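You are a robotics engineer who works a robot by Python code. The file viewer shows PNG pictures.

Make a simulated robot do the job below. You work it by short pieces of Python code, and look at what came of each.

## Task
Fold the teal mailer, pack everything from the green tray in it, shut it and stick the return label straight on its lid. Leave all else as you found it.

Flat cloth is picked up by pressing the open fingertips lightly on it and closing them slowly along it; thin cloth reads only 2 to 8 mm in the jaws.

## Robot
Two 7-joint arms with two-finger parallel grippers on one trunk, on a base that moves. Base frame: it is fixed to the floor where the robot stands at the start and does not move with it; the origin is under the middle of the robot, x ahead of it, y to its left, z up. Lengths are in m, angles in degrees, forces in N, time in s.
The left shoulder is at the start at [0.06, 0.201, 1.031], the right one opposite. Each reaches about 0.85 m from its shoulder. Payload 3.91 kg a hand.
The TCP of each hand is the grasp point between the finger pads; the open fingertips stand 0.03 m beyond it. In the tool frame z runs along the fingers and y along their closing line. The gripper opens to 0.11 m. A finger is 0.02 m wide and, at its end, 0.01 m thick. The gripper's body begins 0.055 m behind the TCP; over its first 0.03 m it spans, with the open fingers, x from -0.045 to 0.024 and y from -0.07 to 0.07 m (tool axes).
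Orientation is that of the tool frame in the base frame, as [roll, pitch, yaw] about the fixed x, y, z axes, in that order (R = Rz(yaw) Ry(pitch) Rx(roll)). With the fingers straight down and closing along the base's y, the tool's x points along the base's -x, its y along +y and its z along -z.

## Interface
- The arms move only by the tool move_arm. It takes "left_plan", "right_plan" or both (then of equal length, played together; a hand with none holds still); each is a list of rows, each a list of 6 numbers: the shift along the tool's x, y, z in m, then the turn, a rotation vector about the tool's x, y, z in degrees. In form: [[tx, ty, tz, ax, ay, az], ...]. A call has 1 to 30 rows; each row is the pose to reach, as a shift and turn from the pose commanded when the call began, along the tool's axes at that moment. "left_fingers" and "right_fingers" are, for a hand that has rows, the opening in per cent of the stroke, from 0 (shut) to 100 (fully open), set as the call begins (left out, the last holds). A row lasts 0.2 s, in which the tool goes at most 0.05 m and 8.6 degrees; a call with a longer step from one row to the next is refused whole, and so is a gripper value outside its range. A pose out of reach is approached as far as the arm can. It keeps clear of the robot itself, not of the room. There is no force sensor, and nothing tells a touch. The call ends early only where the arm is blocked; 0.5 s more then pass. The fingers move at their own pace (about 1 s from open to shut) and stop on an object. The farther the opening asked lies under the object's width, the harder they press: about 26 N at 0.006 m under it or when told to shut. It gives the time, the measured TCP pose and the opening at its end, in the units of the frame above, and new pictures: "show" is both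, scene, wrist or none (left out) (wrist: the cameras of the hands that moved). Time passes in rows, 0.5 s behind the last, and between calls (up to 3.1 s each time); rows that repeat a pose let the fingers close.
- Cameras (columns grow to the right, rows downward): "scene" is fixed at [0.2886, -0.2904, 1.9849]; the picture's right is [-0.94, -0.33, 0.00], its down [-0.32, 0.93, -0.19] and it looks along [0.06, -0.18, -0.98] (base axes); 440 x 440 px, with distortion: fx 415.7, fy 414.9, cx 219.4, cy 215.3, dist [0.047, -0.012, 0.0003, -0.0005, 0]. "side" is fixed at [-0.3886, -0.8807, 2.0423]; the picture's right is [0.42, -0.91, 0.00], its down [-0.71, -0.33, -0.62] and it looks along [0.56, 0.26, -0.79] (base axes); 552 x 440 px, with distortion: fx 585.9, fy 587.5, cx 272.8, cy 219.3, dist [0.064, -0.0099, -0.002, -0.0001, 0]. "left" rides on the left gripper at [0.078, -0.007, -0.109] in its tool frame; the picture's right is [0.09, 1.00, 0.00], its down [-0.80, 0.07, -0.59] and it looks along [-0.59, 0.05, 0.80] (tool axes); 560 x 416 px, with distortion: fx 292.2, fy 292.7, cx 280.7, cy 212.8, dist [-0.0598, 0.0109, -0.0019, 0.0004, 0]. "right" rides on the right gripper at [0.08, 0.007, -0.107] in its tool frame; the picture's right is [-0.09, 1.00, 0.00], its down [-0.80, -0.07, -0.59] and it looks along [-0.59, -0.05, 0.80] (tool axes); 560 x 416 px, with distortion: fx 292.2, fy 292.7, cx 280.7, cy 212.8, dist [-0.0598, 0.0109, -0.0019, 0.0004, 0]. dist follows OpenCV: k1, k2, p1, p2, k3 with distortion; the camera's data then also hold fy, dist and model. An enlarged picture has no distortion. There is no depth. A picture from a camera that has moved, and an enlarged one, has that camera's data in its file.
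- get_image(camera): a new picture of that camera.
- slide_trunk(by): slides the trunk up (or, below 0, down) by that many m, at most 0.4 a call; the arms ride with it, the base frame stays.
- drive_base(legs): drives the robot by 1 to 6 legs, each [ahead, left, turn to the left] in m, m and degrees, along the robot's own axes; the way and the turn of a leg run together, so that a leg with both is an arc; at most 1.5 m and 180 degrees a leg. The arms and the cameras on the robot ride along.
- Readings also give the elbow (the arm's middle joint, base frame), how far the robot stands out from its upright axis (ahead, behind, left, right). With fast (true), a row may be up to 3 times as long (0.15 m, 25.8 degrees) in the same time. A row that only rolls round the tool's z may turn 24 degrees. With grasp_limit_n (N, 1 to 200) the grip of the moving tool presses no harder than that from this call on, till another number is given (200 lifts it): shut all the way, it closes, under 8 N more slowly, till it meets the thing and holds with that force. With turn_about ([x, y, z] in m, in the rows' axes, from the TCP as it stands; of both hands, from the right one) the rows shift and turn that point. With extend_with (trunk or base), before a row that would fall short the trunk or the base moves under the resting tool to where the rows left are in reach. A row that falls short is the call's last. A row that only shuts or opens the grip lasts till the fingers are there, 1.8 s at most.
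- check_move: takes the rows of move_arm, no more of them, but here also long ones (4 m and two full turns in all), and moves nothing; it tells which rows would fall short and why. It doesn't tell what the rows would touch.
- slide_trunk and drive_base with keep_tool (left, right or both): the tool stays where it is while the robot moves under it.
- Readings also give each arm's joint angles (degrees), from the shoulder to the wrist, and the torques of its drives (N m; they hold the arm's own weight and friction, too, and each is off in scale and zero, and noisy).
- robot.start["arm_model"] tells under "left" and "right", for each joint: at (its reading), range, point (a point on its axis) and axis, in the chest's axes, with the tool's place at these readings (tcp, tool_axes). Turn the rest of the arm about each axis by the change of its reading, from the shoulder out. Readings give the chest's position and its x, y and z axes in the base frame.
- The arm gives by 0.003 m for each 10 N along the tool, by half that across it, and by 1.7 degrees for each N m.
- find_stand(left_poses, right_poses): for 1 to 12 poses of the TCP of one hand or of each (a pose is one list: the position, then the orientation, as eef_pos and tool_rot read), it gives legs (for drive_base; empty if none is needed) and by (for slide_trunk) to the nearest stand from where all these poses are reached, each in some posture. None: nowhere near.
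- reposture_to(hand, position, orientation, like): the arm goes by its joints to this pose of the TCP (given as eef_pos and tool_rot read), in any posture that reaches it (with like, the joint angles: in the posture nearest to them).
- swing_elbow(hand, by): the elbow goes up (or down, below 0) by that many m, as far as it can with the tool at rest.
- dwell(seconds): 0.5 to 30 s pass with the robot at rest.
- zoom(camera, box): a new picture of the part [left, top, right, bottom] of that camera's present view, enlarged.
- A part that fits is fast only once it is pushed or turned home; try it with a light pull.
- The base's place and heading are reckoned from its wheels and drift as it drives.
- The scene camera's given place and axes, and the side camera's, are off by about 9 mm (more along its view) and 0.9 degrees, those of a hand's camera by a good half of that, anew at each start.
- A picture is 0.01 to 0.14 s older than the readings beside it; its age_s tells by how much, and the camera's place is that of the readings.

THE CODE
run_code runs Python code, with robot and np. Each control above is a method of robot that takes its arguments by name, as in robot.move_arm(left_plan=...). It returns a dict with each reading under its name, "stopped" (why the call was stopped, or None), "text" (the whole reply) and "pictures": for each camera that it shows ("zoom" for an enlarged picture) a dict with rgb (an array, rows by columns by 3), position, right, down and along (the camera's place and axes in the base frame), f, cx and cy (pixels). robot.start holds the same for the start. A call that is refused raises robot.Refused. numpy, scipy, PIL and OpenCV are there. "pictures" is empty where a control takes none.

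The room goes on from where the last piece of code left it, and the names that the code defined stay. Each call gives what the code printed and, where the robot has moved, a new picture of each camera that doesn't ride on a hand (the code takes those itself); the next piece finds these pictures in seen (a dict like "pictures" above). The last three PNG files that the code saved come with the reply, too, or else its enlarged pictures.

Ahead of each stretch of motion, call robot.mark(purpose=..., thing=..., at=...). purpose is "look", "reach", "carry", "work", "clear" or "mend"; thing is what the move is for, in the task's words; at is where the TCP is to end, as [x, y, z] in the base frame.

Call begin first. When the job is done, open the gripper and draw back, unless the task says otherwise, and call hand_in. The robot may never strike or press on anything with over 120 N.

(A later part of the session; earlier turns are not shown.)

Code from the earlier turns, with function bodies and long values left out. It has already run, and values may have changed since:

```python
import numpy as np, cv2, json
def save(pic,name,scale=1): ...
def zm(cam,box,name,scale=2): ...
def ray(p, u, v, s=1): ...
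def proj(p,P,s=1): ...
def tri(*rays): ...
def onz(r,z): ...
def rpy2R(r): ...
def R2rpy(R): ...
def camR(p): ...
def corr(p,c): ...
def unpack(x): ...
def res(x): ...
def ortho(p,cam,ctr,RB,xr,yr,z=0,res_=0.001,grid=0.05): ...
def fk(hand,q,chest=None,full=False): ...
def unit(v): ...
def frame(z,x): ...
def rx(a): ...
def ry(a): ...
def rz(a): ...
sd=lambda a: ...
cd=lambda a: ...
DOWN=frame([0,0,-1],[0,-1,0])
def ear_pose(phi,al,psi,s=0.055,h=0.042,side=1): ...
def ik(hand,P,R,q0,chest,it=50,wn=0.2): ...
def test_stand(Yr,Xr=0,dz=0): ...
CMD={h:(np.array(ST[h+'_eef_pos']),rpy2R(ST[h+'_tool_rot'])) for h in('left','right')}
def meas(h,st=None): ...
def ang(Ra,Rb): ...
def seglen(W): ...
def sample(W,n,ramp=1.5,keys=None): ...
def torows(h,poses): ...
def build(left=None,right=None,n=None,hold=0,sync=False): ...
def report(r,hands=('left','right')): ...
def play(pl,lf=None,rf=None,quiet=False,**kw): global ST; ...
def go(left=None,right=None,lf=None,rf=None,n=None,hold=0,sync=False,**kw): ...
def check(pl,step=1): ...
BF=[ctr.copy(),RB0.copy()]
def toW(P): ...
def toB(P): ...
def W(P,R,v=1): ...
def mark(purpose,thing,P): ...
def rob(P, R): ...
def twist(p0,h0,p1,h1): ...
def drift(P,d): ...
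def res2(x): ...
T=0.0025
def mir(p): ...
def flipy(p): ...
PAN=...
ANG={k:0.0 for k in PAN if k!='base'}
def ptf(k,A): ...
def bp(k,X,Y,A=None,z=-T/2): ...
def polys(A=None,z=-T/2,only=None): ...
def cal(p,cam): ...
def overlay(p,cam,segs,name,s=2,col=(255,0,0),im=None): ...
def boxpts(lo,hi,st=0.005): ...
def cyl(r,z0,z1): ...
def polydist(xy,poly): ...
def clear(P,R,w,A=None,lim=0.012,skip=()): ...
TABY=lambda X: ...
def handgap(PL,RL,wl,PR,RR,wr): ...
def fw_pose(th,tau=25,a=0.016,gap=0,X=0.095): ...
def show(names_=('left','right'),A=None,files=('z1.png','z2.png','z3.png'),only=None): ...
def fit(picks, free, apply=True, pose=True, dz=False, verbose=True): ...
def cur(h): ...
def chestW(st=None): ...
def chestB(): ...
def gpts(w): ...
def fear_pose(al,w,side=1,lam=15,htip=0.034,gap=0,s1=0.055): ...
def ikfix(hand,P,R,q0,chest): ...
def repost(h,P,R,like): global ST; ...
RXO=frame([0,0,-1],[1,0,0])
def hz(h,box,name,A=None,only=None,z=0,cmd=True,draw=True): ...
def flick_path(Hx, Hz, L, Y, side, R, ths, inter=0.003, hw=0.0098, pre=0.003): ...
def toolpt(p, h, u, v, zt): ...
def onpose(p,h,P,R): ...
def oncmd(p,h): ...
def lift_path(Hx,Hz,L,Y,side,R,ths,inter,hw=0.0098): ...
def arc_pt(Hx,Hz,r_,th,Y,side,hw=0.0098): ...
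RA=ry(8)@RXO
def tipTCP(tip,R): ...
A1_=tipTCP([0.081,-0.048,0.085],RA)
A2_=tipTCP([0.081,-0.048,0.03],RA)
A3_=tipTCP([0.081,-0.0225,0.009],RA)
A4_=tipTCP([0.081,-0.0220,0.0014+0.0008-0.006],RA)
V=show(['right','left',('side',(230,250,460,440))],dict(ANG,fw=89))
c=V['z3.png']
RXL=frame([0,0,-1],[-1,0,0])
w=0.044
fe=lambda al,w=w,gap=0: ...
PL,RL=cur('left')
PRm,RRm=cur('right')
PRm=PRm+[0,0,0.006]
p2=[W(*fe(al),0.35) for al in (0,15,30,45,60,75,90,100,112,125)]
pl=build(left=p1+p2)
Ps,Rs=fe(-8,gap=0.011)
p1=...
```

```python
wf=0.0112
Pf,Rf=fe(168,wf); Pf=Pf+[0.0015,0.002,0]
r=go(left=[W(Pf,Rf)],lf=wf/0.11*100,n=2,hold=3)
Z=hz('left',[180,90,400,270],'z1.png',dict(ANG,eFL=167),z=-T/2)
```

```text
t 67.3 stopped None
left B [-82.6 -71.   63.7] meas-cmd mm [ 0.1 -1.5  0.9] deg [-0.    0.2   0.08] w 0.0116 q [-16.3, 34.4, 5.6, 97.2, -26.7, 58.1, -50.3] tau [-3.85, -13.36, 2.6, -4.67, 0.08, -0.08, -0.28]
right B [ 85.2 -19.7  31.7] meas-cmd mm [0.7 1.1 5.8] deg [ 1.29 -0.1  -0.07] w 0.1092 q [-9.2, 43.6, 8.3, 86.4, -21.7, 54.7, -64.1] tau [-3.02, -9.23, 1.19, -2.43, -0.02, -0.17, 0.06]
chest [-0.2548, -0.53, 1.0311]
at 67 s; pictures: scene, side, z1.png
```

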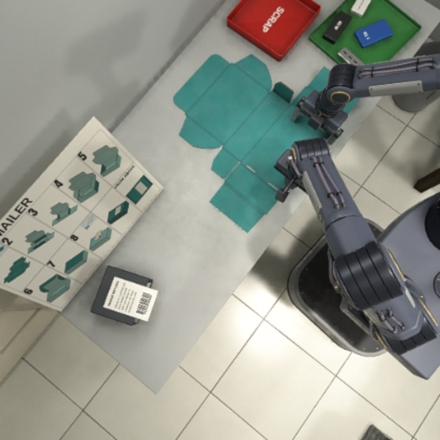

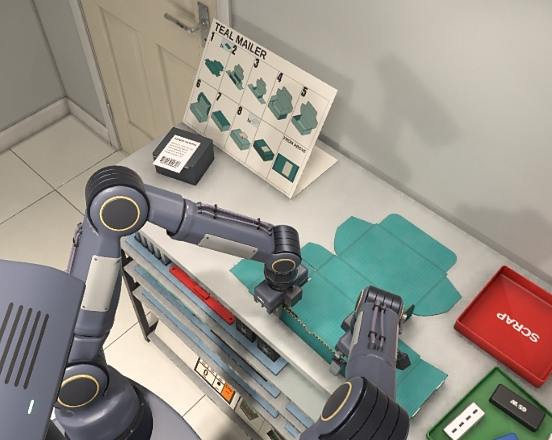

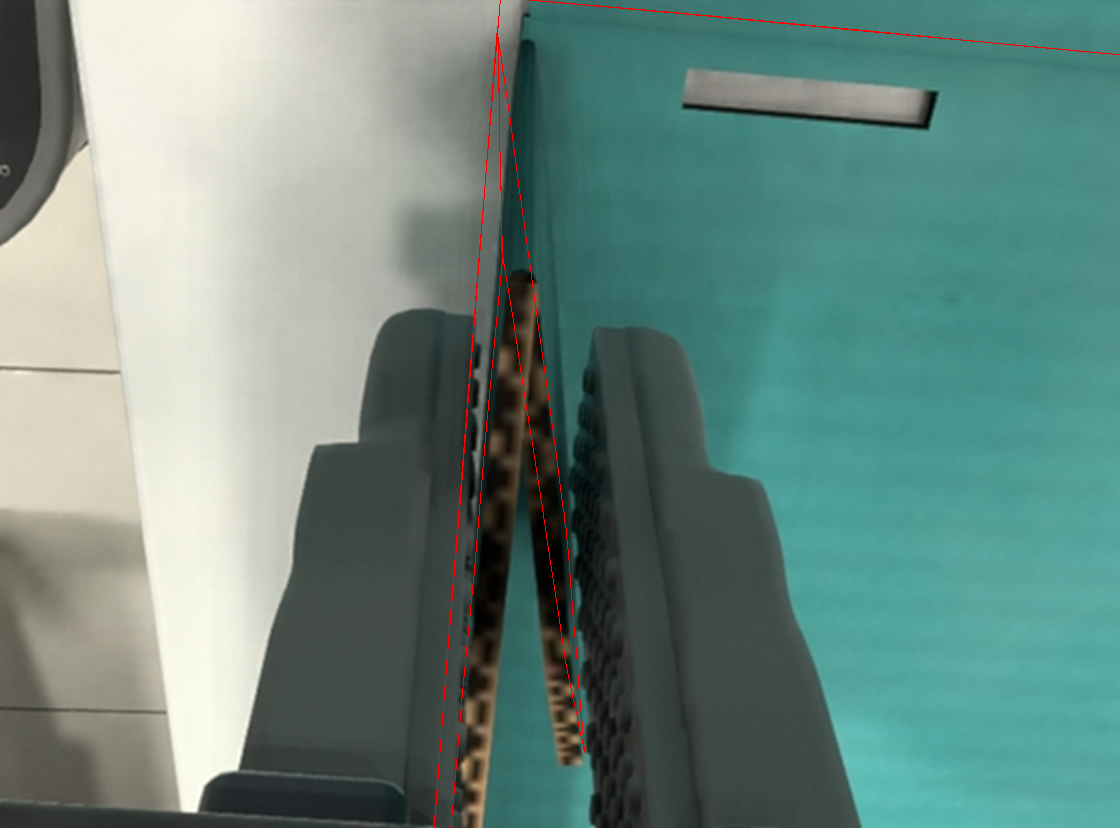

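```python
off=np.array([0.0015,0.002,0])
Pa,Ra=fe(105); Pb,Rb=fe(140,0.034)
pl=build(left=[W(Pb+off,Rb,0.25),W(Pa+off,Ra,0.35),W(Pa+off+[-0.006,0.004,0.05],RXL,0.6)]); pl['left']=[CMD['left']]+pl['left']
mark('clear','teal mailer: left front ear',pl['left'][-1][0])
r=play(pl,lf=w/0.11*100,quiet=True)
Ph=np.array([-(0.183+0.0098+0.002),0.097,0.037])
p2=[W([-0.165,0.02,0.11],RXL),W(Ph+[0,-0.006,0.03],RXL),W(Ph+[0,0,0.01],RXL,0.5),W(Ph,RXL,0.3)]
mark('reach','teal mailer: left back ear',p2[-1][0])
r=go(left=p2,lf=0,hold=1)
ANG['eFL']=88
H1=hz('left',[160,100,420,290],'z1.png',draw=False); H2=hz('left',[0,10,260,200],'z2.png',draw=False)
Z3=hz('scene',[200,120,330,250],'z3.png',z=-T/2)
```

```text
t 72.0 stopped None
left B [-196.    95.7   37.4] meas-cmd mm [-1.2 -1.3  0.4] deg [ 0.1  -0.   -0.02] w 0.0001 q [-0.6, 53.3, 4.2, 57.7, -24.8, 71.8, -75.8] tau [-6.4, -18.93, 2.1, -5.1, -0.1, -0.16, -0.18]
right B [ 85.2 -19.6  31.7] meas-cmd mm [0.6 1.2 5.8] deg [ 1.29 -0.1  -0.07] w 0.1093 q [-9.2, 43.5, 8.3, 86.5, -21.8, 54.6, -64.1] tau [-3.22, -8.8, 1.37, -2.59, 0.03, -0.12, 0.04]
chest [-0.2544, -0.53, 1.0311]
at 72 s; pictures: scene, side, z1.png, z2.png, z3.png
```

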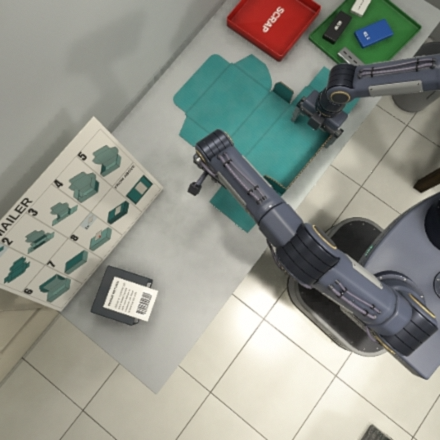

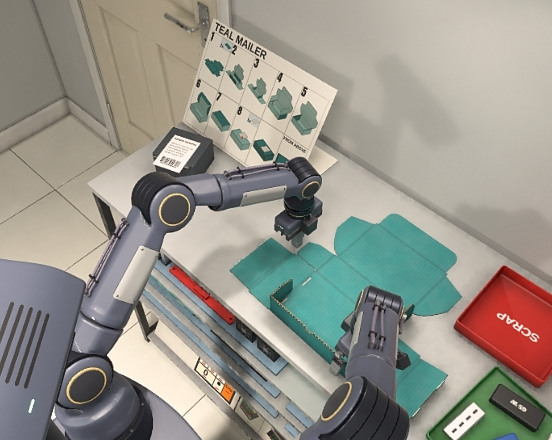

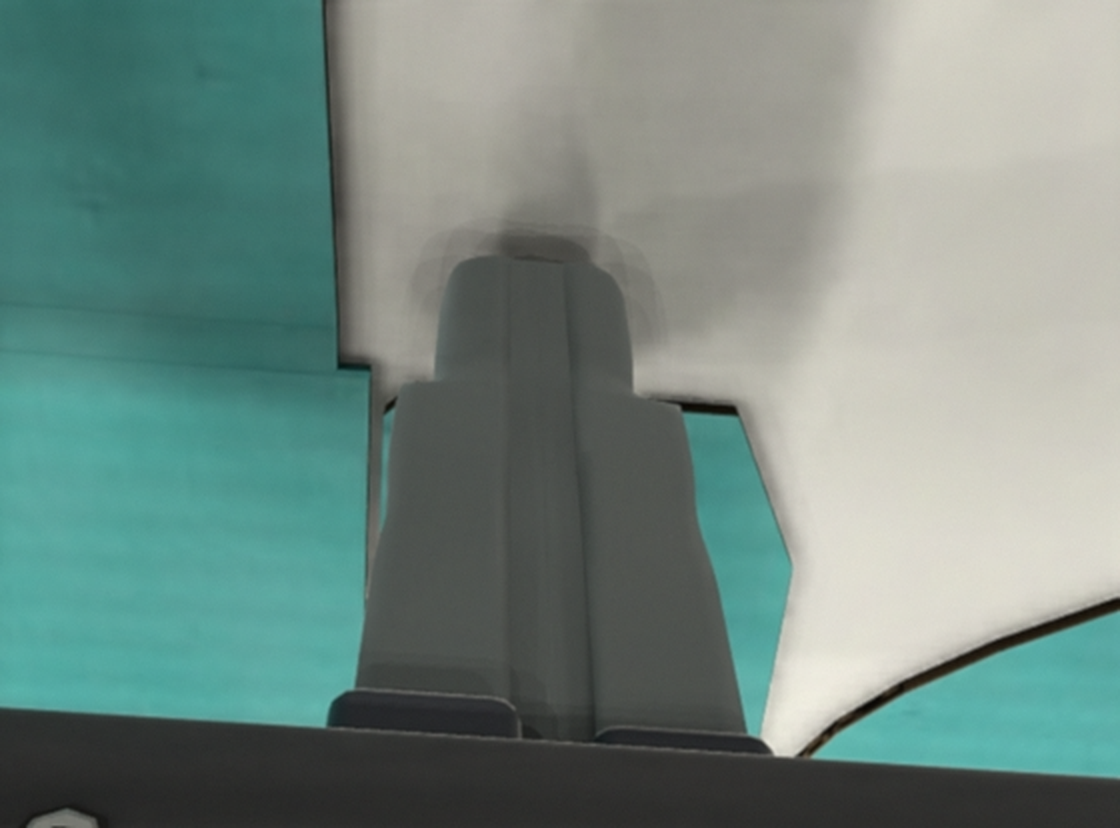

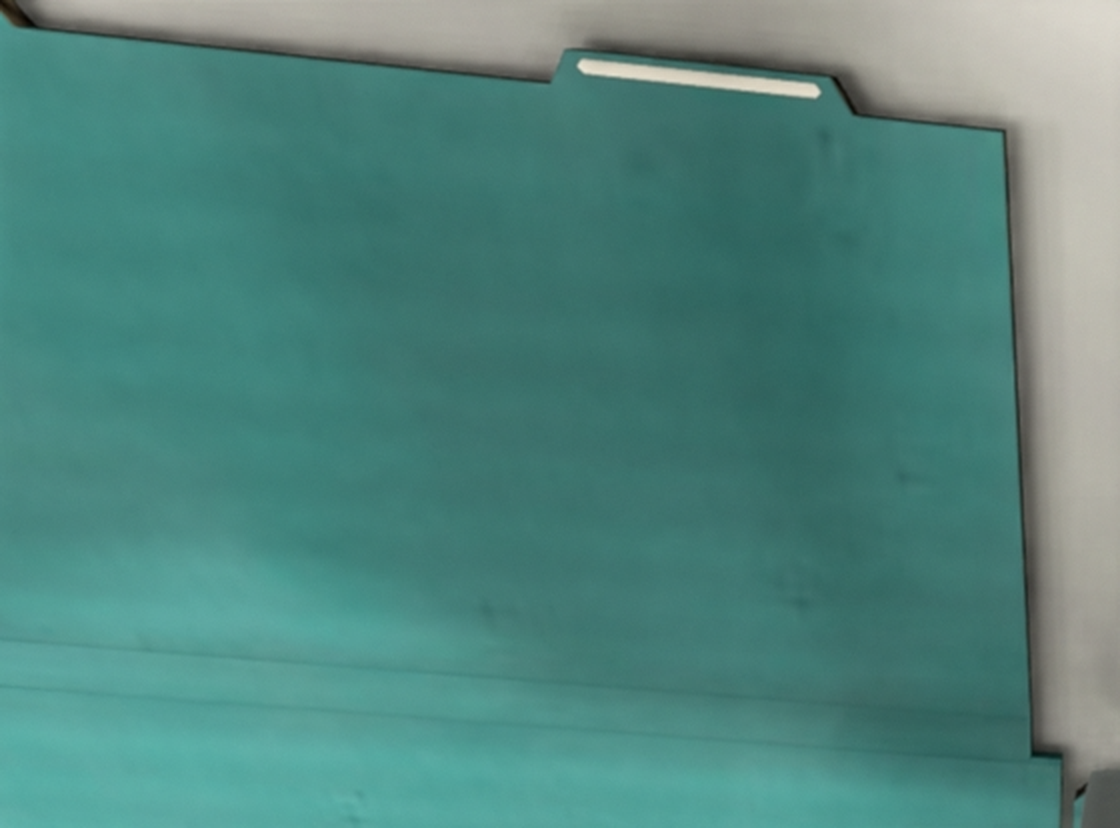

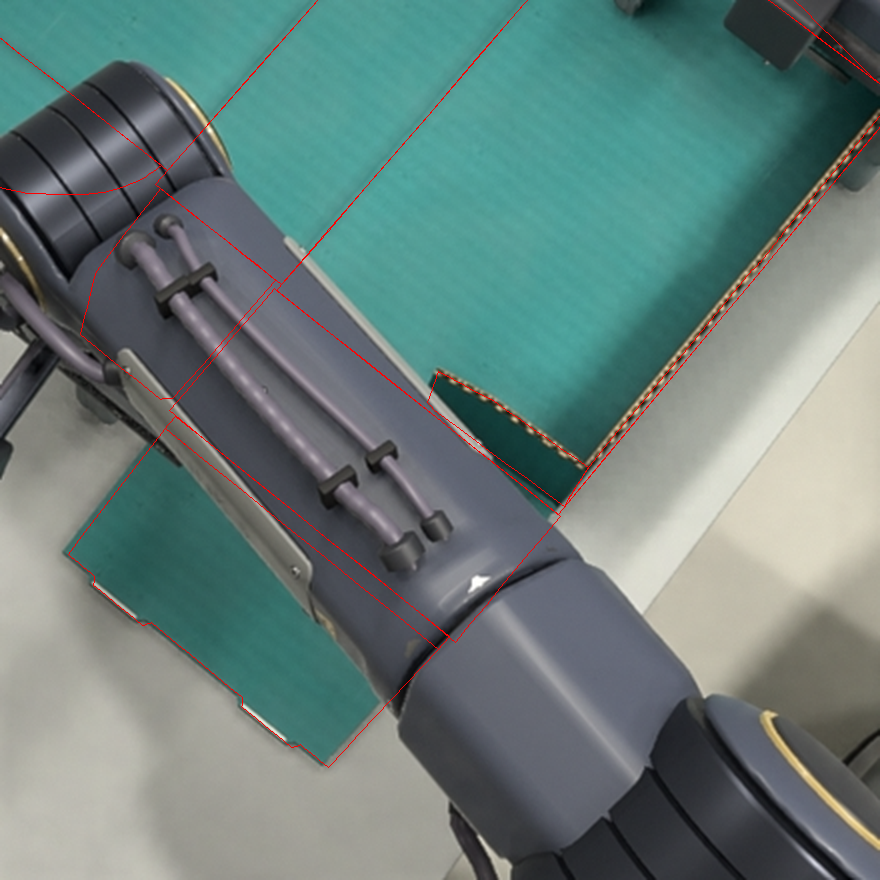

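```python
pk=[('left',H1,738,416,'eBL',-183,124.5,0),('left',H1,791,570,'eBL',-158,137,0),('left',H1,368,372,'oL',-185.3,75.5,0),('left',H1,385,414,'eBL',-179,77.5,0),
    ('left',H2,1003,131,'iL',-257.4,68.3,0),('left',H2,856,115,'iL',-257.4,54,0),('left',H2,551,83,'iL',-257.4,24,0),('left',H2,1059,759,'oL',-185.3,75.5,0),('left',H2,30,28,'iL',-257.4,-24,0)]
s=fit(pk,[],apply=False,dz=True)
print('ear edge',toB(onz(ray(cal(H1,'left'),738,416,2),BF[0][2]+s.x[3])),'tip',toolpt(H1,'left',537,262,0.0305)*1000)
```

```text
shift mm [ 2.5  2.1 -1.3] yaw -0.03 {} res mm [0.3 0.2 0.1 0.3 0.1 0.2 0.4 0.2 0.2]
ear edge [-0.1806  0.1264 -0.0013] tip [ 9.1472  0.3131 30.5   ]
at 72 s; pictures: none, as the robot has not moved
```

```python
HxL,HzL=0.111,-0.0020
mark('work','teal mailer: left back ear',toW(arc_pt(HxL,HzL,0.062,166,0.098,-1)))
r=go(left=[W([-0.1928,0.096,0.0257],RXL,0.14),W([-0.1857,0.096,0.0260],RXL,0.08)],hold=1)
fp=lift_path(HxL,HzL,0.07,0.096,-1,RXL,(4,10,17,24,30),0.005)
prof=[(40,0.065),(50,0.065),(60,0.065),(70,0.065),(80,0.065),(90,0.065),(100,0.0655),(110,0.0655),(120,0.0655),(130,0.0655),(140,0.065),(150,0.064),(158,0.063),(166,0.062)]
fp+=[W(arc_pt(HxL,HzL,r_,th,0.098,-1),RXL,0.3 if th<150 else 0.2) for th,r_ in prof]
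print(handgap(toB(fp[-1][0]),RXL,0,PRm,RRm,0.11))
r=go(left=fp,hold=1)
Z2=hz('left',[120,60,440,300],'z1.png',dict(ANG,eBL=166),z=-T/2)
Z3=hz('side',[260,210,400,320],'z2.png',dict(ANG,eBL=166),z=-T/2)
```

```text
t 73.5 stopped None
left B [-192.8   95.    28.4] meas-cmd mm [-7.1 -1.   2.4] deg [0.1  0.6  0.18] w 0.0001 q [-1.0, 54.1, 3.8, 58.2, -25.3, 70.8, -74.8] tau [-9.37, -13.74, 4.81, -3.71, 1.48, -0.71, -0.19]
right B [ 85.2 -19.6  31.7] meas-cmd mm [0.6 1.2 5.8] deg [ 1.39 -0.3  -0.28] w 0.1091 q [-9.2, 43.6, 8.2, 86.4, -21.8, 54.7, -64.1] tau [-4.08, -8.39, 1.84, -2.46, 0.29, -0.21, -0.02]
chest [-0.2555, -0.5283, 1.0329]
83.8
t 78.0 stopped None
left B [-62.1  97.1  44.4] meas-cmd mm [-1.1 -0.9  0.2] deg [ 0.    0.2  -0.02] w 0.0001 q [-13.2, 61.5, 4.7, 49.3, -24.4, 76.2, -64.4] tau [-5.88, -19.86, 1.77, -5.87, -0.09, -0.15, -0.26]
right B [ 85.8 -19.7  32.4] meas-cmd mm [1.2 1.  6.5] deg [ 1.29 -0.11 -0.37] w 0.1093 q [-9.3, 43.5, 8.2, 86.4, -21.8, 54.7, -63.8] tau [-3.88, -9.12, 2.01, -1.58, 0.17, -0.04, -0.06]
chest [-0.2549, -0.5308, 1.0305]
at 78 s; pictures: scene, side, z1.png, z2.png
```

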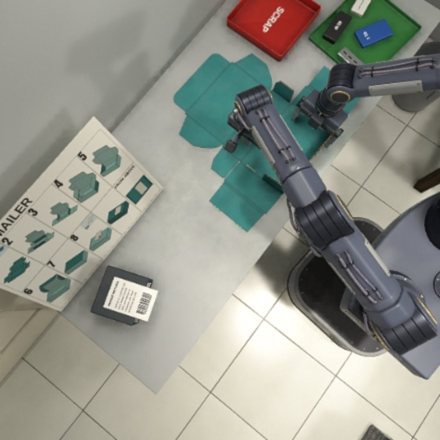

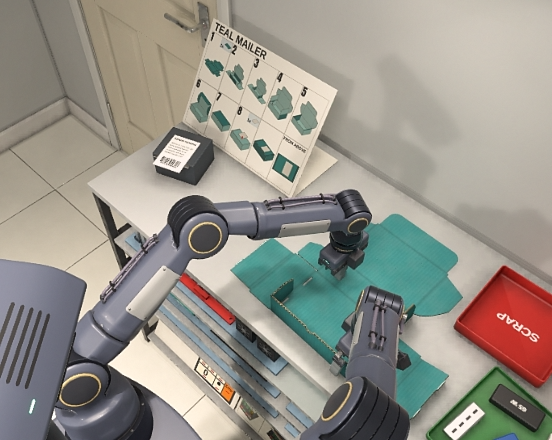

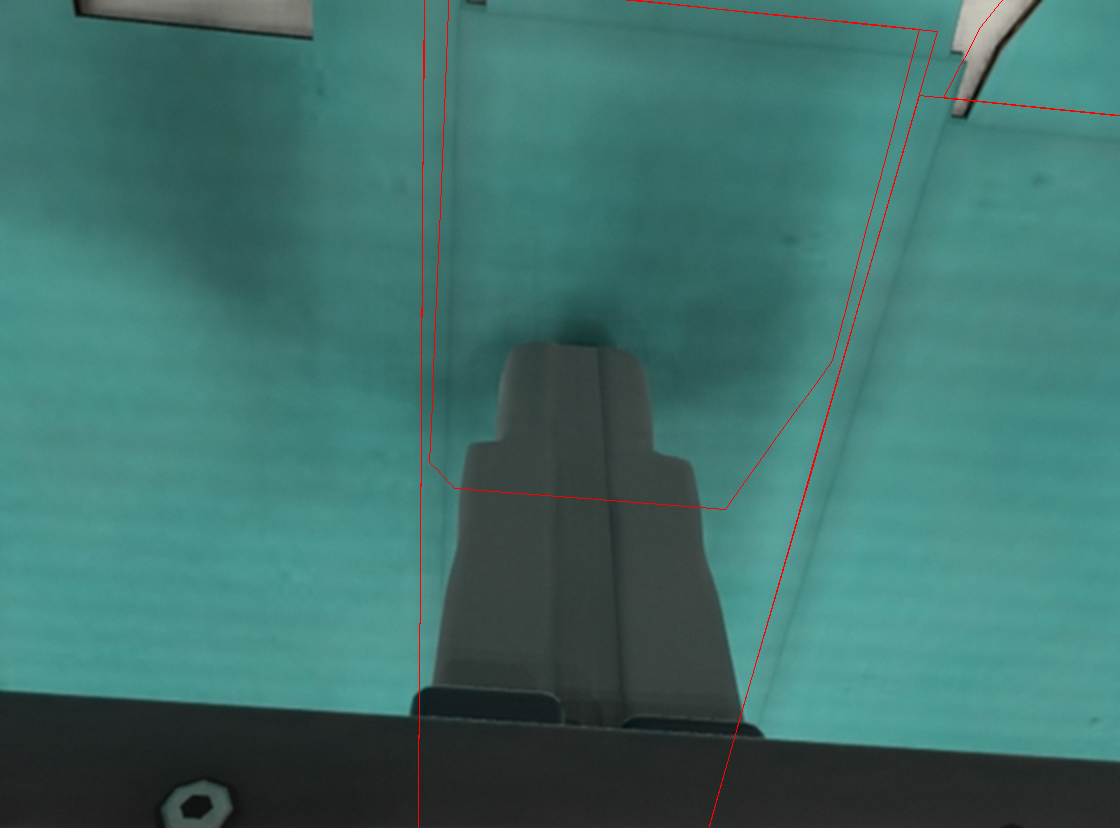

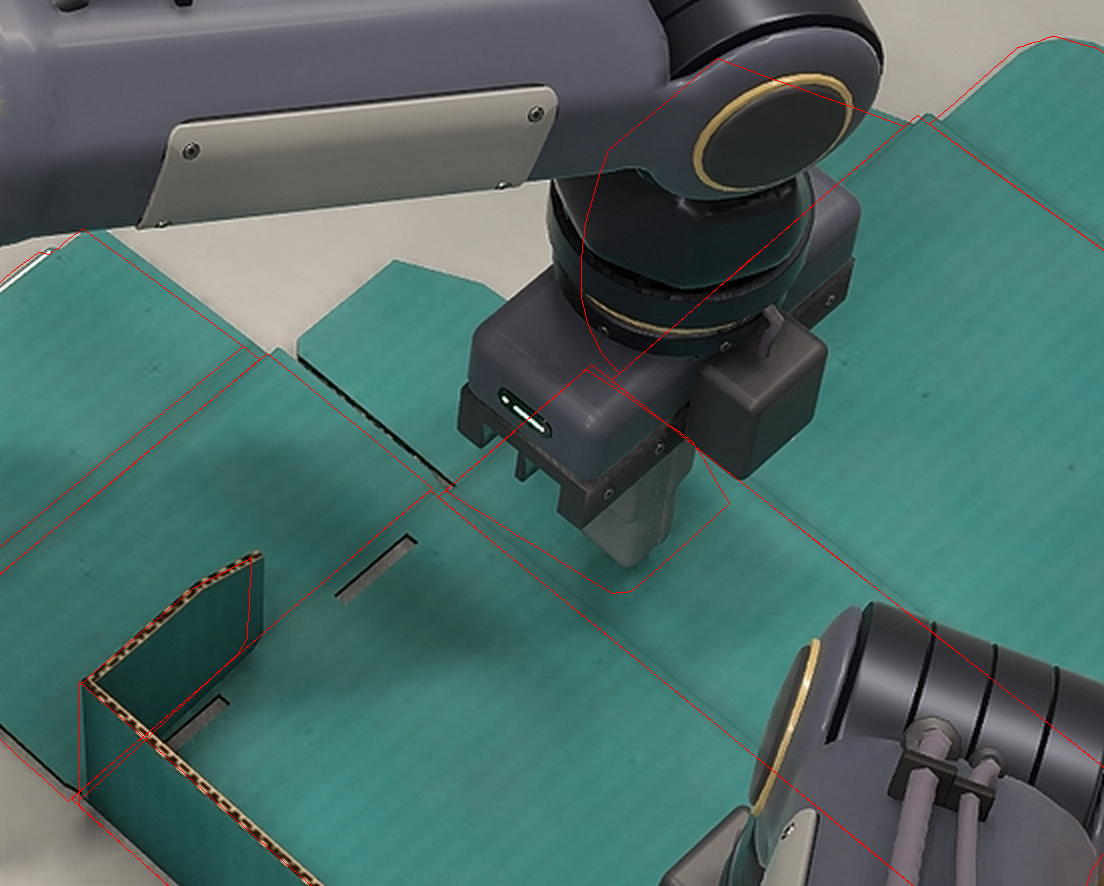

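```python
Ph=np.array([-0.1925,0.092,0.035])
p2=[W([-0.12,0.096,0.052],RXL,0.8),W(Ph+[0.004,0,0.014],RXL,0.8),W(Ph,RXL,0.3)]
mark('mend','teal mailer: left back ear',p2[-1][0])
r=go(left=p2,hold=1)
H1=hz('left',[160,100,420,290],'z1.png',draw=False); H2=hz('left',[0,10,260,200],'z2.png',draw=False)
H3=hz('side',[220,200,480,440],'z3.png',z=-T/2)
```

```text
t 79.8 stopped None
left B [-194.    91.3   35.1] meas-cmd mm [-1.5 -0.7  0.1] deg [ 0.1   0.1  -0.02] w 0.0001 q [-0.8, 52.5, 4.0, 59.7, -24.8, 70.7, -75.2] tau [-6.18, -18.93, 2.2, -5.12, -0.09, -0.13, -0.21]
right B [ 85.8 -19.7  32.4] meas-cmd mm [1.2 1.  6.5] deg [ 1.29 -0.31 -0.37] w 0.1093 q [-9.2, 43.5, 8.2, 86.4, -21.8, 54.7, -63.9] tau [-3.89, -8.81, 2.09, -1.87, 0.31, -0.08, -0.08]
chest [-0.2549, -0.5304, 1.0305]
at 80 s; pictures: scene, side, z1.png, z2.png, z3.png
```

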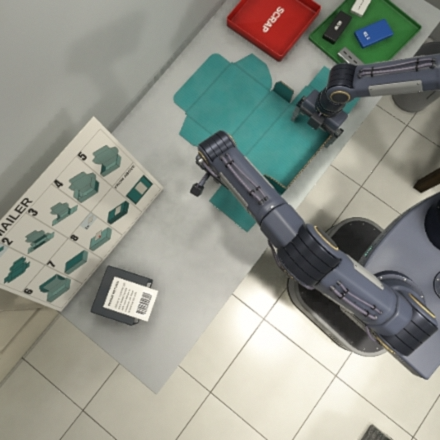

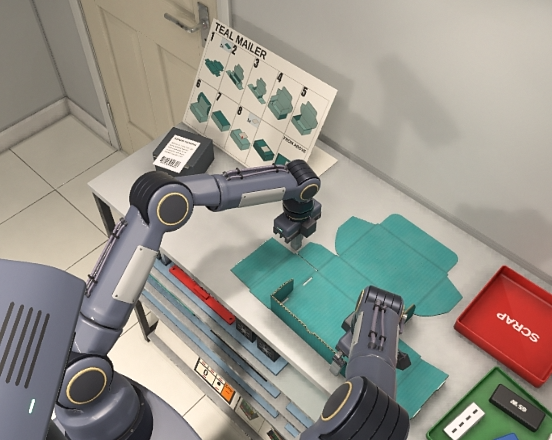

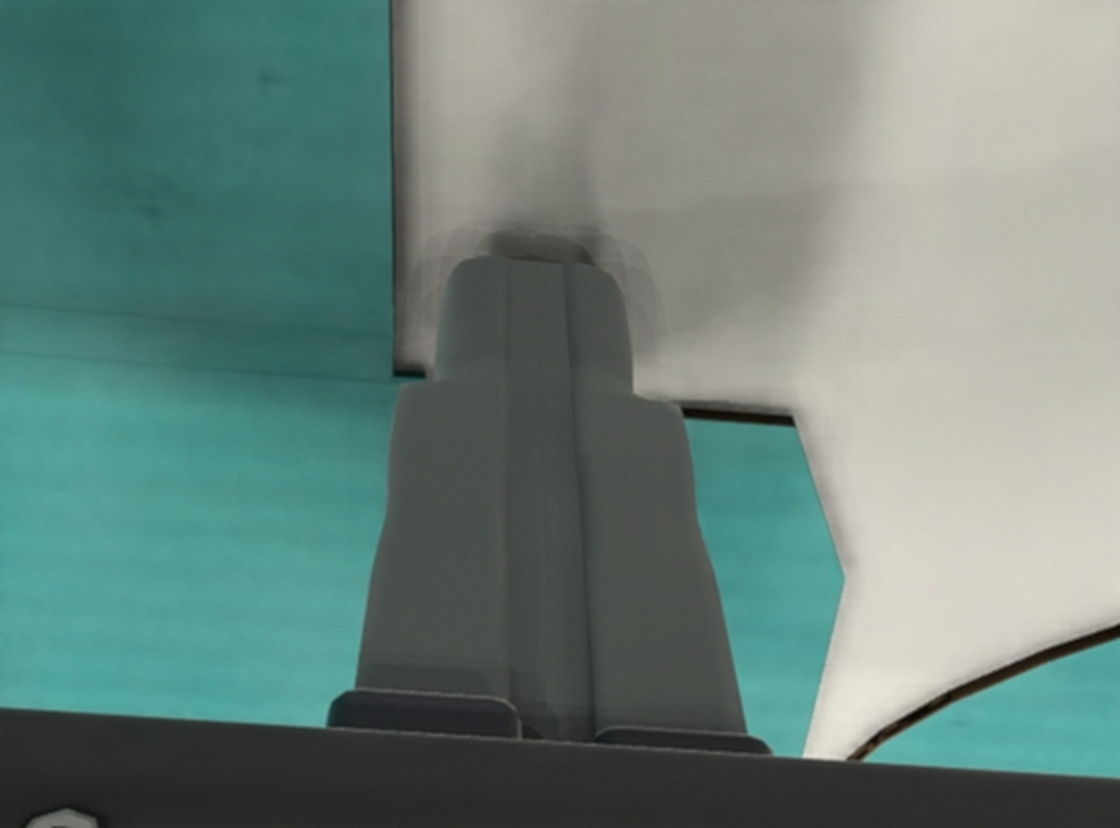

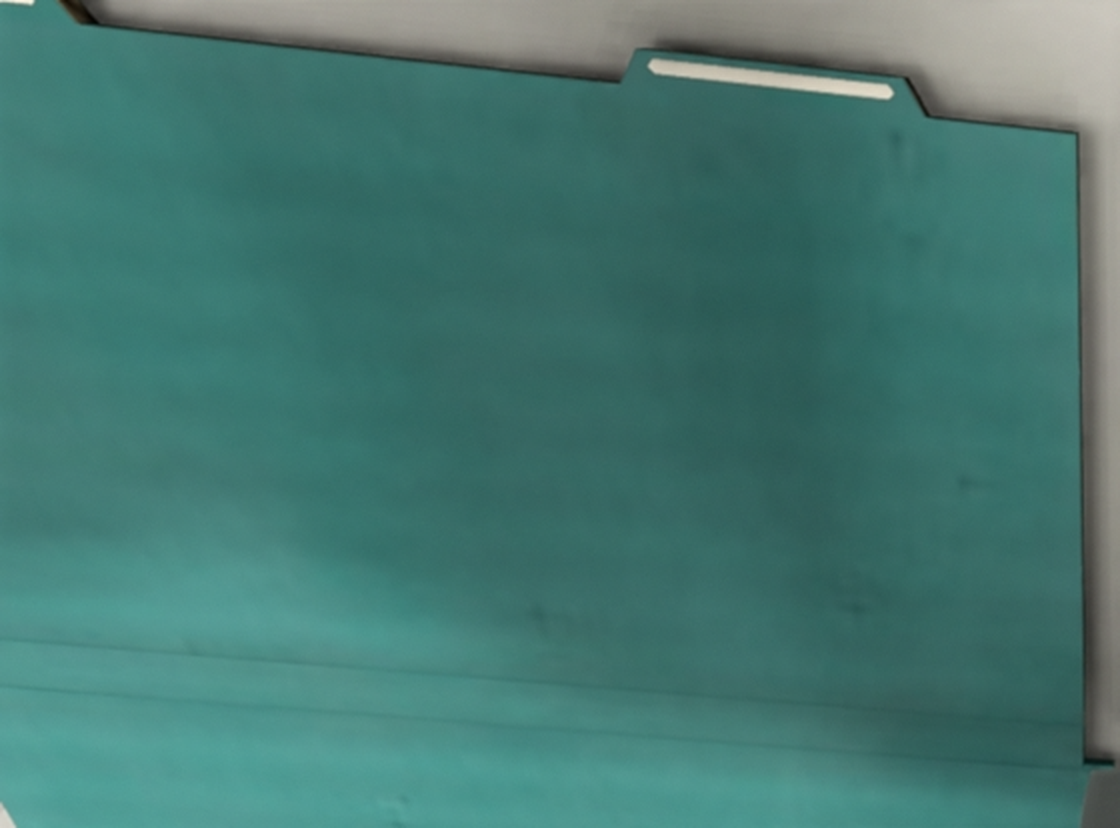

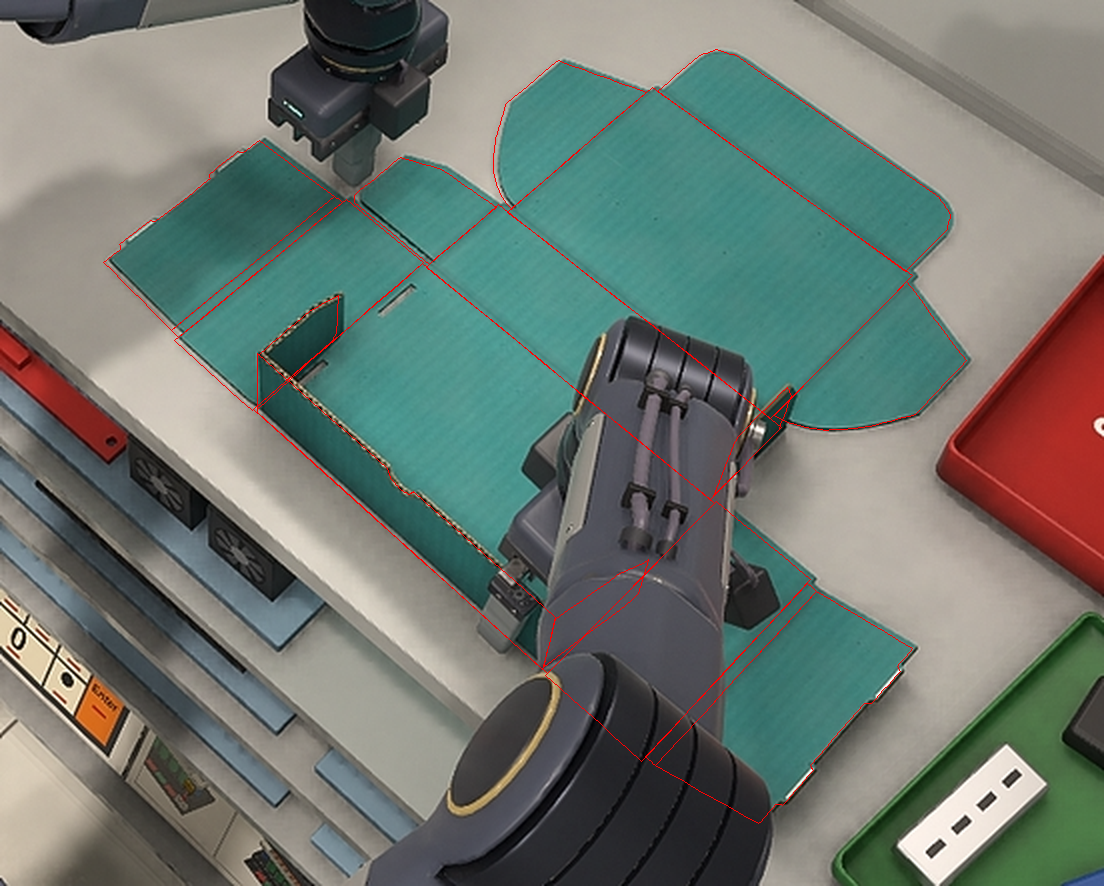

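```python
fit([('side',H3,109,260,'iL',-257.4,-68.3,0),('side',H3,267,139,'iL',-257.4,68.3,0),('side',H3,564,60,'dL',-164,260,0),('side',H3,970,360,'dR',164,260,0),('side',H3,917,276,'lid',105.5,287.7,0),('side',H3,657,87,'lid',-105.5,287.7,0),('side',H3,343,296,'eFL',-183,-124.5,-T/2),('side',H3,261,354,'fw',-113,-142.2,-T/2),('side',H3,816,579,'oR',185.3,75.5,0)],['eFL','fw'])
pk=[('left',H1,795,426,'eBL',-183,124.5,0),('left',H1,844,579,'eBL',-158,137,0),('left',H1,394,377,'oL',-185.3,72,0),
    ('left',H2,1076,134,'iL',-257.4,68.3,0),('left',H2,928,117,'iL',-257.4,54,0),('left',H2,621,83,'iL',-257.4,24,0),('left',H2,1084,765,'oL',-185.3,72,0),('left',H2,86,24,'iL',-257.4,-24,0)]
s=fit(pk,['eBL'],apply=False,dz=True)
print('ear edge',toB(onz(ray(cal(H1,'left'),795,426,2),BF[0][2]+s.x[3])),cur('left')[0])
```

```text
shift mm [ 1.6  2.  -0. ] yaw -0.2 {'eFL': np.float64(88.7), 'fw': np.float64(89.0)} res mm [0.2 1.9 0.4 1.1 1.  0.7 0.4 0.2 0.6]
shift mm [ 2.2  1.5 -1.2] yaw -0.05 {'eBL': np.float64(-0.2)} res mm [0.2 0.2 0.3 0.1 0.1 0.7 0.3 0.4]
ear edge [-0.1808  0.1259 -0.0012] [-0.1944  0.0893  0.035 ]
at 80 s; pictures: none, as the robot has not moved
```

```python
r=go(left=[W([-0.1922,0.092,0.0268],RXL,0.12),W([-0.1847,0.092,0.0276],RXL,0.06)],hold=2)
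Z=hz('left',[160,100,420,290],'z1.png',draw=False)
Z3=hz('side',[275,220,325,265],'z2.png',draw=False)
```

```text
t 81.6 stopped None
left B [-192.2   91.1   29.3] meas-cmd mm [-7.5 -0.9  1.7] deg [0.1  0.8  0.28] w 0.0001 q [-1.4, 53.9, 3.6, 58.8, -25.4, 70.5, -74.3] tau [-10.69, -14.61, 5.79, -3.21, 1.96, -0.67, -0.19]
right B [ 84.3 -21.3  32.4] meas-cmd mm [1.3 1.2 6.5] deg [ 1.39 -0.3  -0.48] w 0.1094 q [-9.3, 43.5, 8.1, 86.3, -21.8, 54.7, -63.8] tau [-4.84, -8.38, 2.9, -1.79, 0.55, -0.16, -0.12]
chest [-0.2547, -0.5294, 1.0318]
at 82 s; pictures: scene, side, z1.png, z2.png
```

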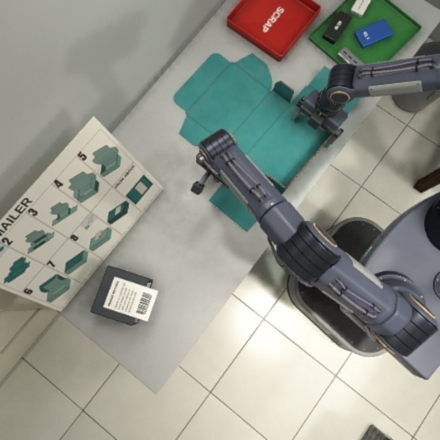

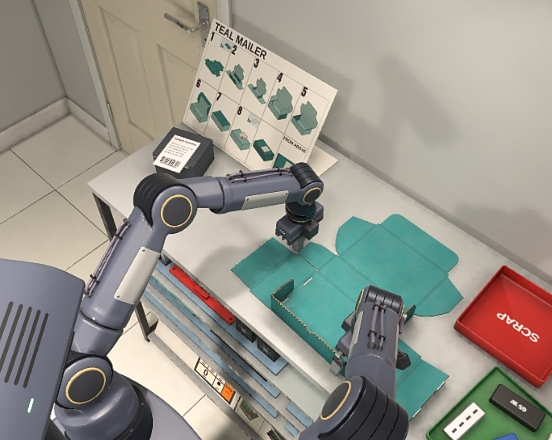

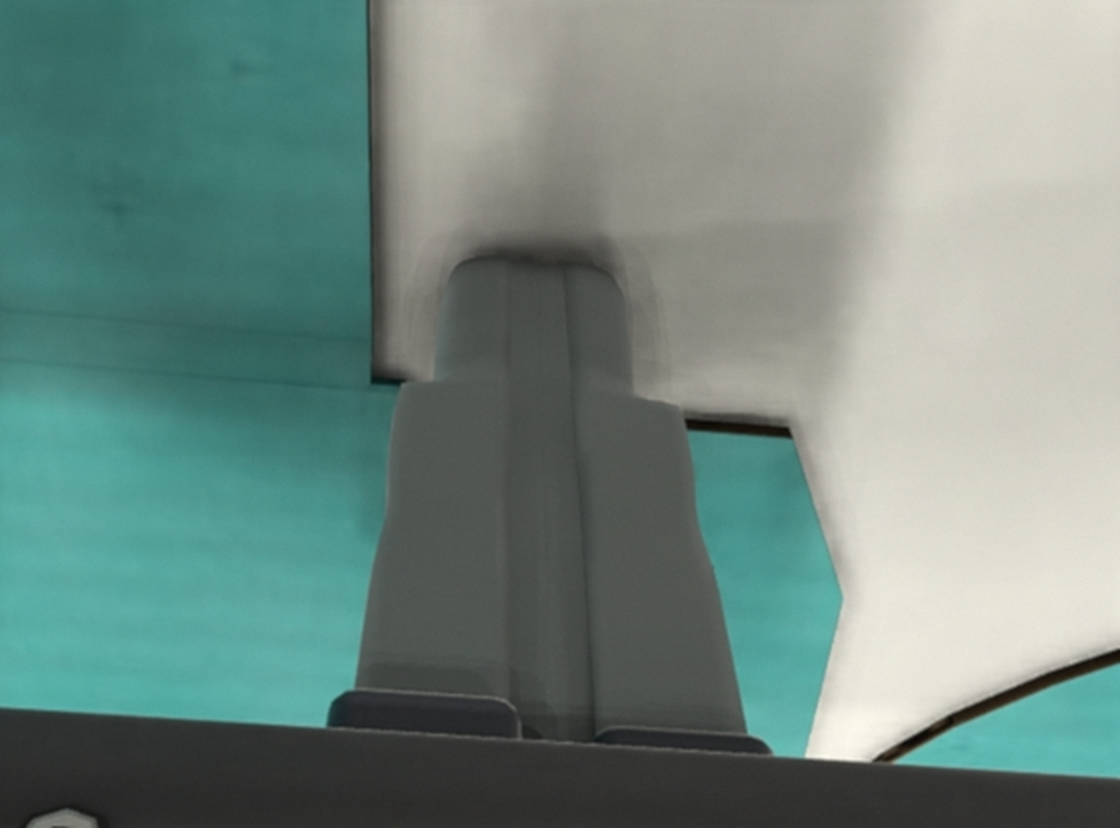

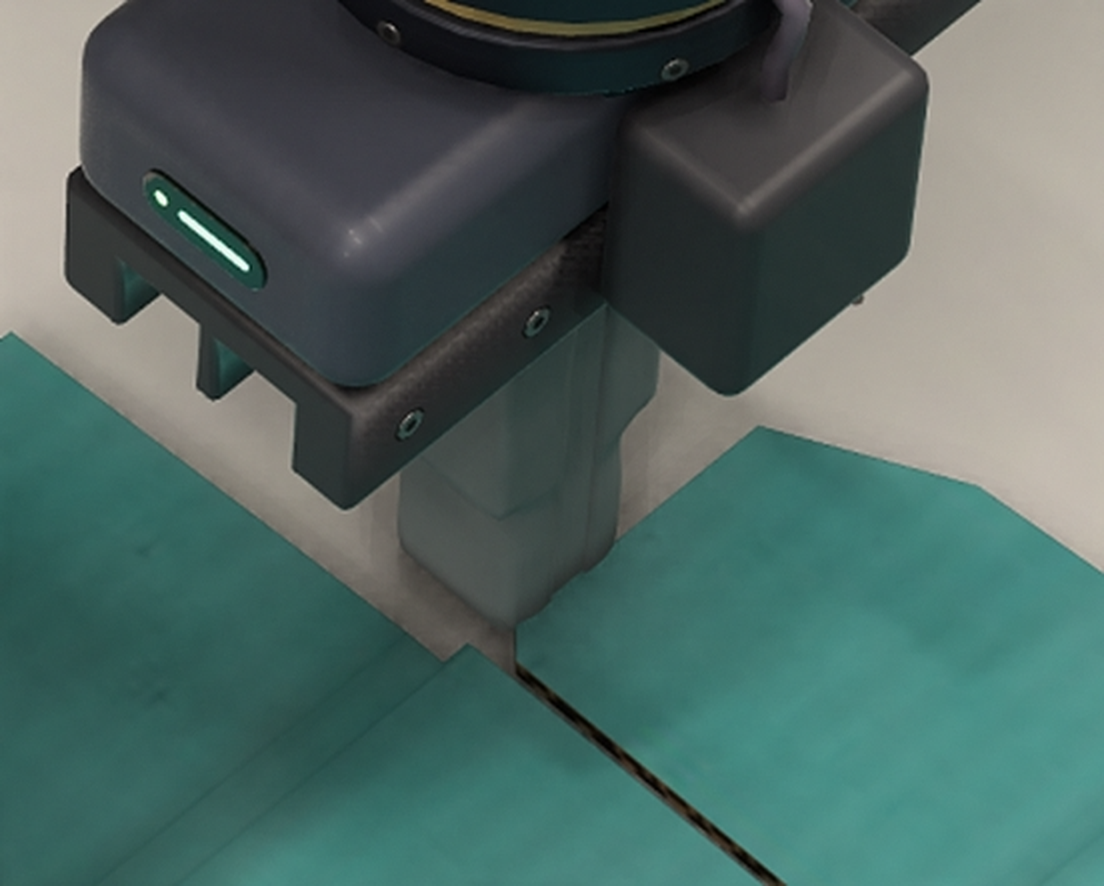

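```python
HxL,HzL=0.1105,-0.0008
fp=[W(arc_pt(HxL,HzL,0.0645,th,0.092,-1),RXL,v) for th,v in((3,0.035),(8,0.08),(15,0.16),(23,0.18),(30,0.18))]
print([np.round(toB(p[0]),4) for p in fp[:2]])
mark('work','teal mailer: left back ear',fp[-1][0])
r=go(left=fp)
Z=hz('left',[160,100,420,290],'z1.png',draw=False)
Z3=hz('side',[270,210,340,275],'z2.png',draw=False)
```

```text
[array([-0.1848,  0.092 ,  0.0313]), array([-0.1843,  0.092 ,  0.0369])]
t 84.0 stopped None
left B [-182.5   91.8   63. ] meas-cmd mm [-5.7 -0.2  2.6] deg [0.1  0.7  0.38] w 0.0001 q [-3.3, 52.3, 4.1, 56.5, -24.8, 74.8, -74.1] tau [-9.33, -15.34, 4.7, -4.52, 1.38, -0.41, -0.19]
right B [ 85.1 -20.   31.1] meas-cmd mm [2.  2.4 5.2] deg [ 1.29 -0.4  -0.67] w 0.1094 q [-9.3, 43.5, 8.0, 86.3, -21.9, 54.7, -63.6] tau [-4.85, -7.77, 3.26, -1.69, 0.64, -0.09, -0.21]
chest [-0.2547, -0.5298, 1.0318]
at 84 s; pictures: scene, side, z1.png, z2.png
```

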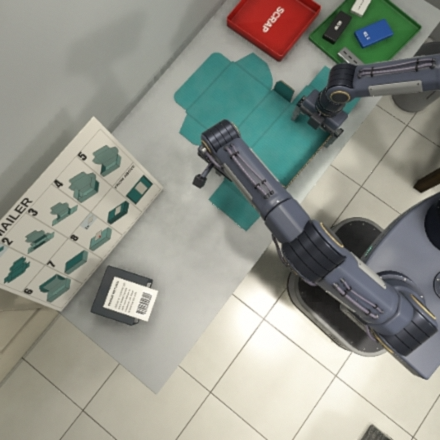

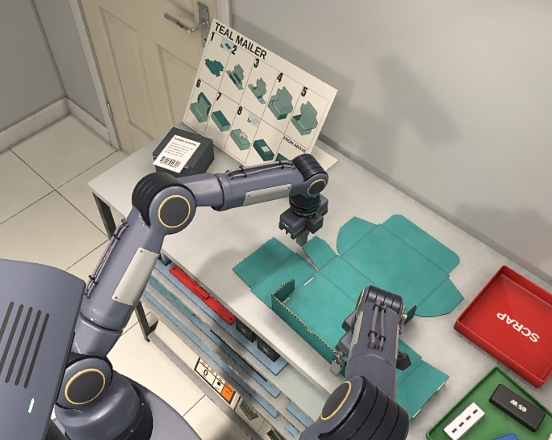

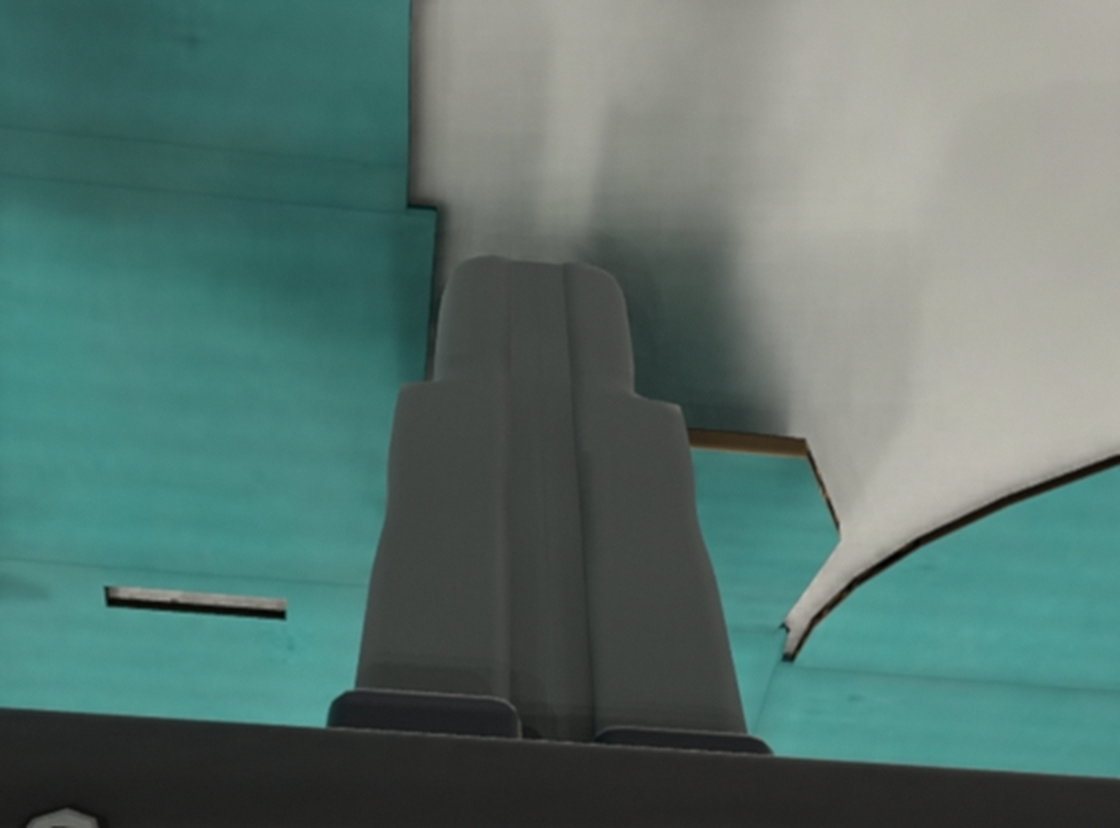

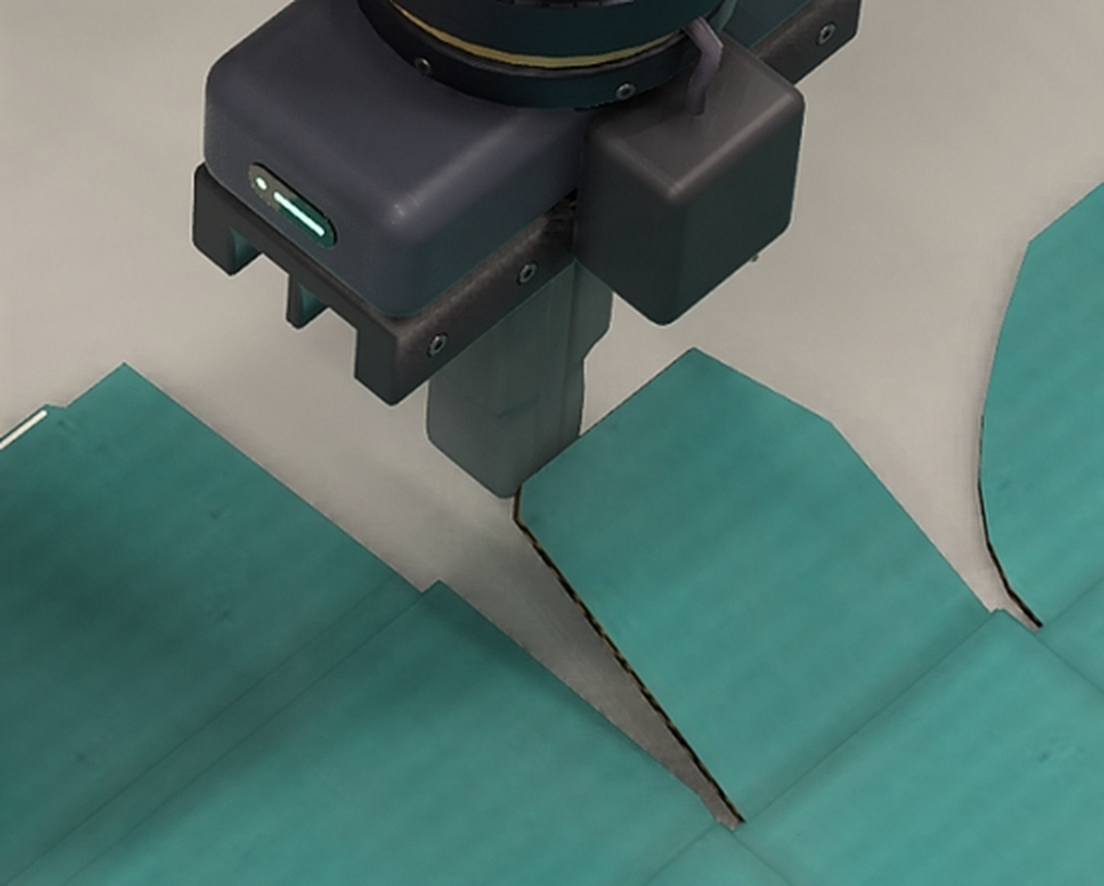

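```python
import inspect
print(ANG); print(BF)
print(cur('left'),cur('right'))
```

```text
{'fw': np.float64(89.0173144275245), 'bw': 0.0, 'lid': 0.0, 'tuck': 0.0, 'dR': 0.0, 'dL': 0.0, 'eBR': 89, 'eBL': 0.0, 'eFR': 82, 'eFL': np.float64(88.71923275268139), 'oR': 0.0, 'sR': 0.0, 'iR': np.float64(23.624566119163475), 'oL': 0.0, 'sL': 0.0, 'iL': 0.0}
[array([ 0.2427, -0.7328,  0.881 ]), array([[-0.3498,  0.9368,  0.    ],
       [-0.9368, -0.3498,  0.    ],
       [ 0.    ,  0.    ,  1.    ]])]
(array([-0.1768,  0.092 ,  0.0604]), array([[-1.,  0.,  0.],
       [ 0.,  1.,  0.],
       [ 0.,  0., -1.]])) (array([ 0.0831, -0.0224,  0.0259]), array([[ 0.9903,  0.0011, -0.1392],
       [ 0.0011, -1.    , -0.0002],
       [-0.1392,  0.    , -0.9903]]))
at 84 s; pictures: none, as the robot has not moved
```

```python
ANG['eBL']=30
o=show([('side',[220,200,480,440]),('scene',[200,50,400,250]),'left'],ANG)
print(PAN.keys()); print({k:(v[0],v[1],v[2]) for k,v in PAN.items()})
```

```text
dict_keys(['base', 'fw', 'bw', 'lid', 'tuck', 'dR', 'dL', 'eBR', 'eBL', 'eFR', 'eFL', 'oR', 'sR', 'iR', 'oL', 'sL', 'iL'])
{'base': (None, None, None), 'fw': ('base', (0, -74.3), (-1, 0, 0)), 'bw': ('base', (0, 74.3), (1, 0, 0)), 'lid': ('bw', (0, 142.5), (1, 0, 0)), 'tuck': ('lid', (0, 287.7), (1, 0, 0)), 'dR': ('lid', (105, 0), (0, -1, 0)), 'dL': ('lid', (-105, 0), (0, 1, 0)), 'eBR': ('bw', (113, 0), (0, -1, 0)), 'eBL': ('bw', (-113, 0), (0, 1, 0)), 'eFR': ('fw', (113, 0), (0, -1, 0)), 'eFL': ('fw', (-113, 0), (0, 1, 0)), 'oR': ('base', (116.3, 0), (0, -1, 0)), 'sR': ('oR', (184.5, 0), (0, -1, 0)), 'iR': ('sR', (191.3, 0), (0, -1, 0)), 'oL': ('base', (-116.3, 0), (0, 1, 0)), 'sL': ('oL', (-184.5, 0), (0, 1, 0)), 'iL': ('sL', (-191.3, 0), (0, 1, 0))}
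at 84 s; pictures: z1.png, z2.png, z3.png
```

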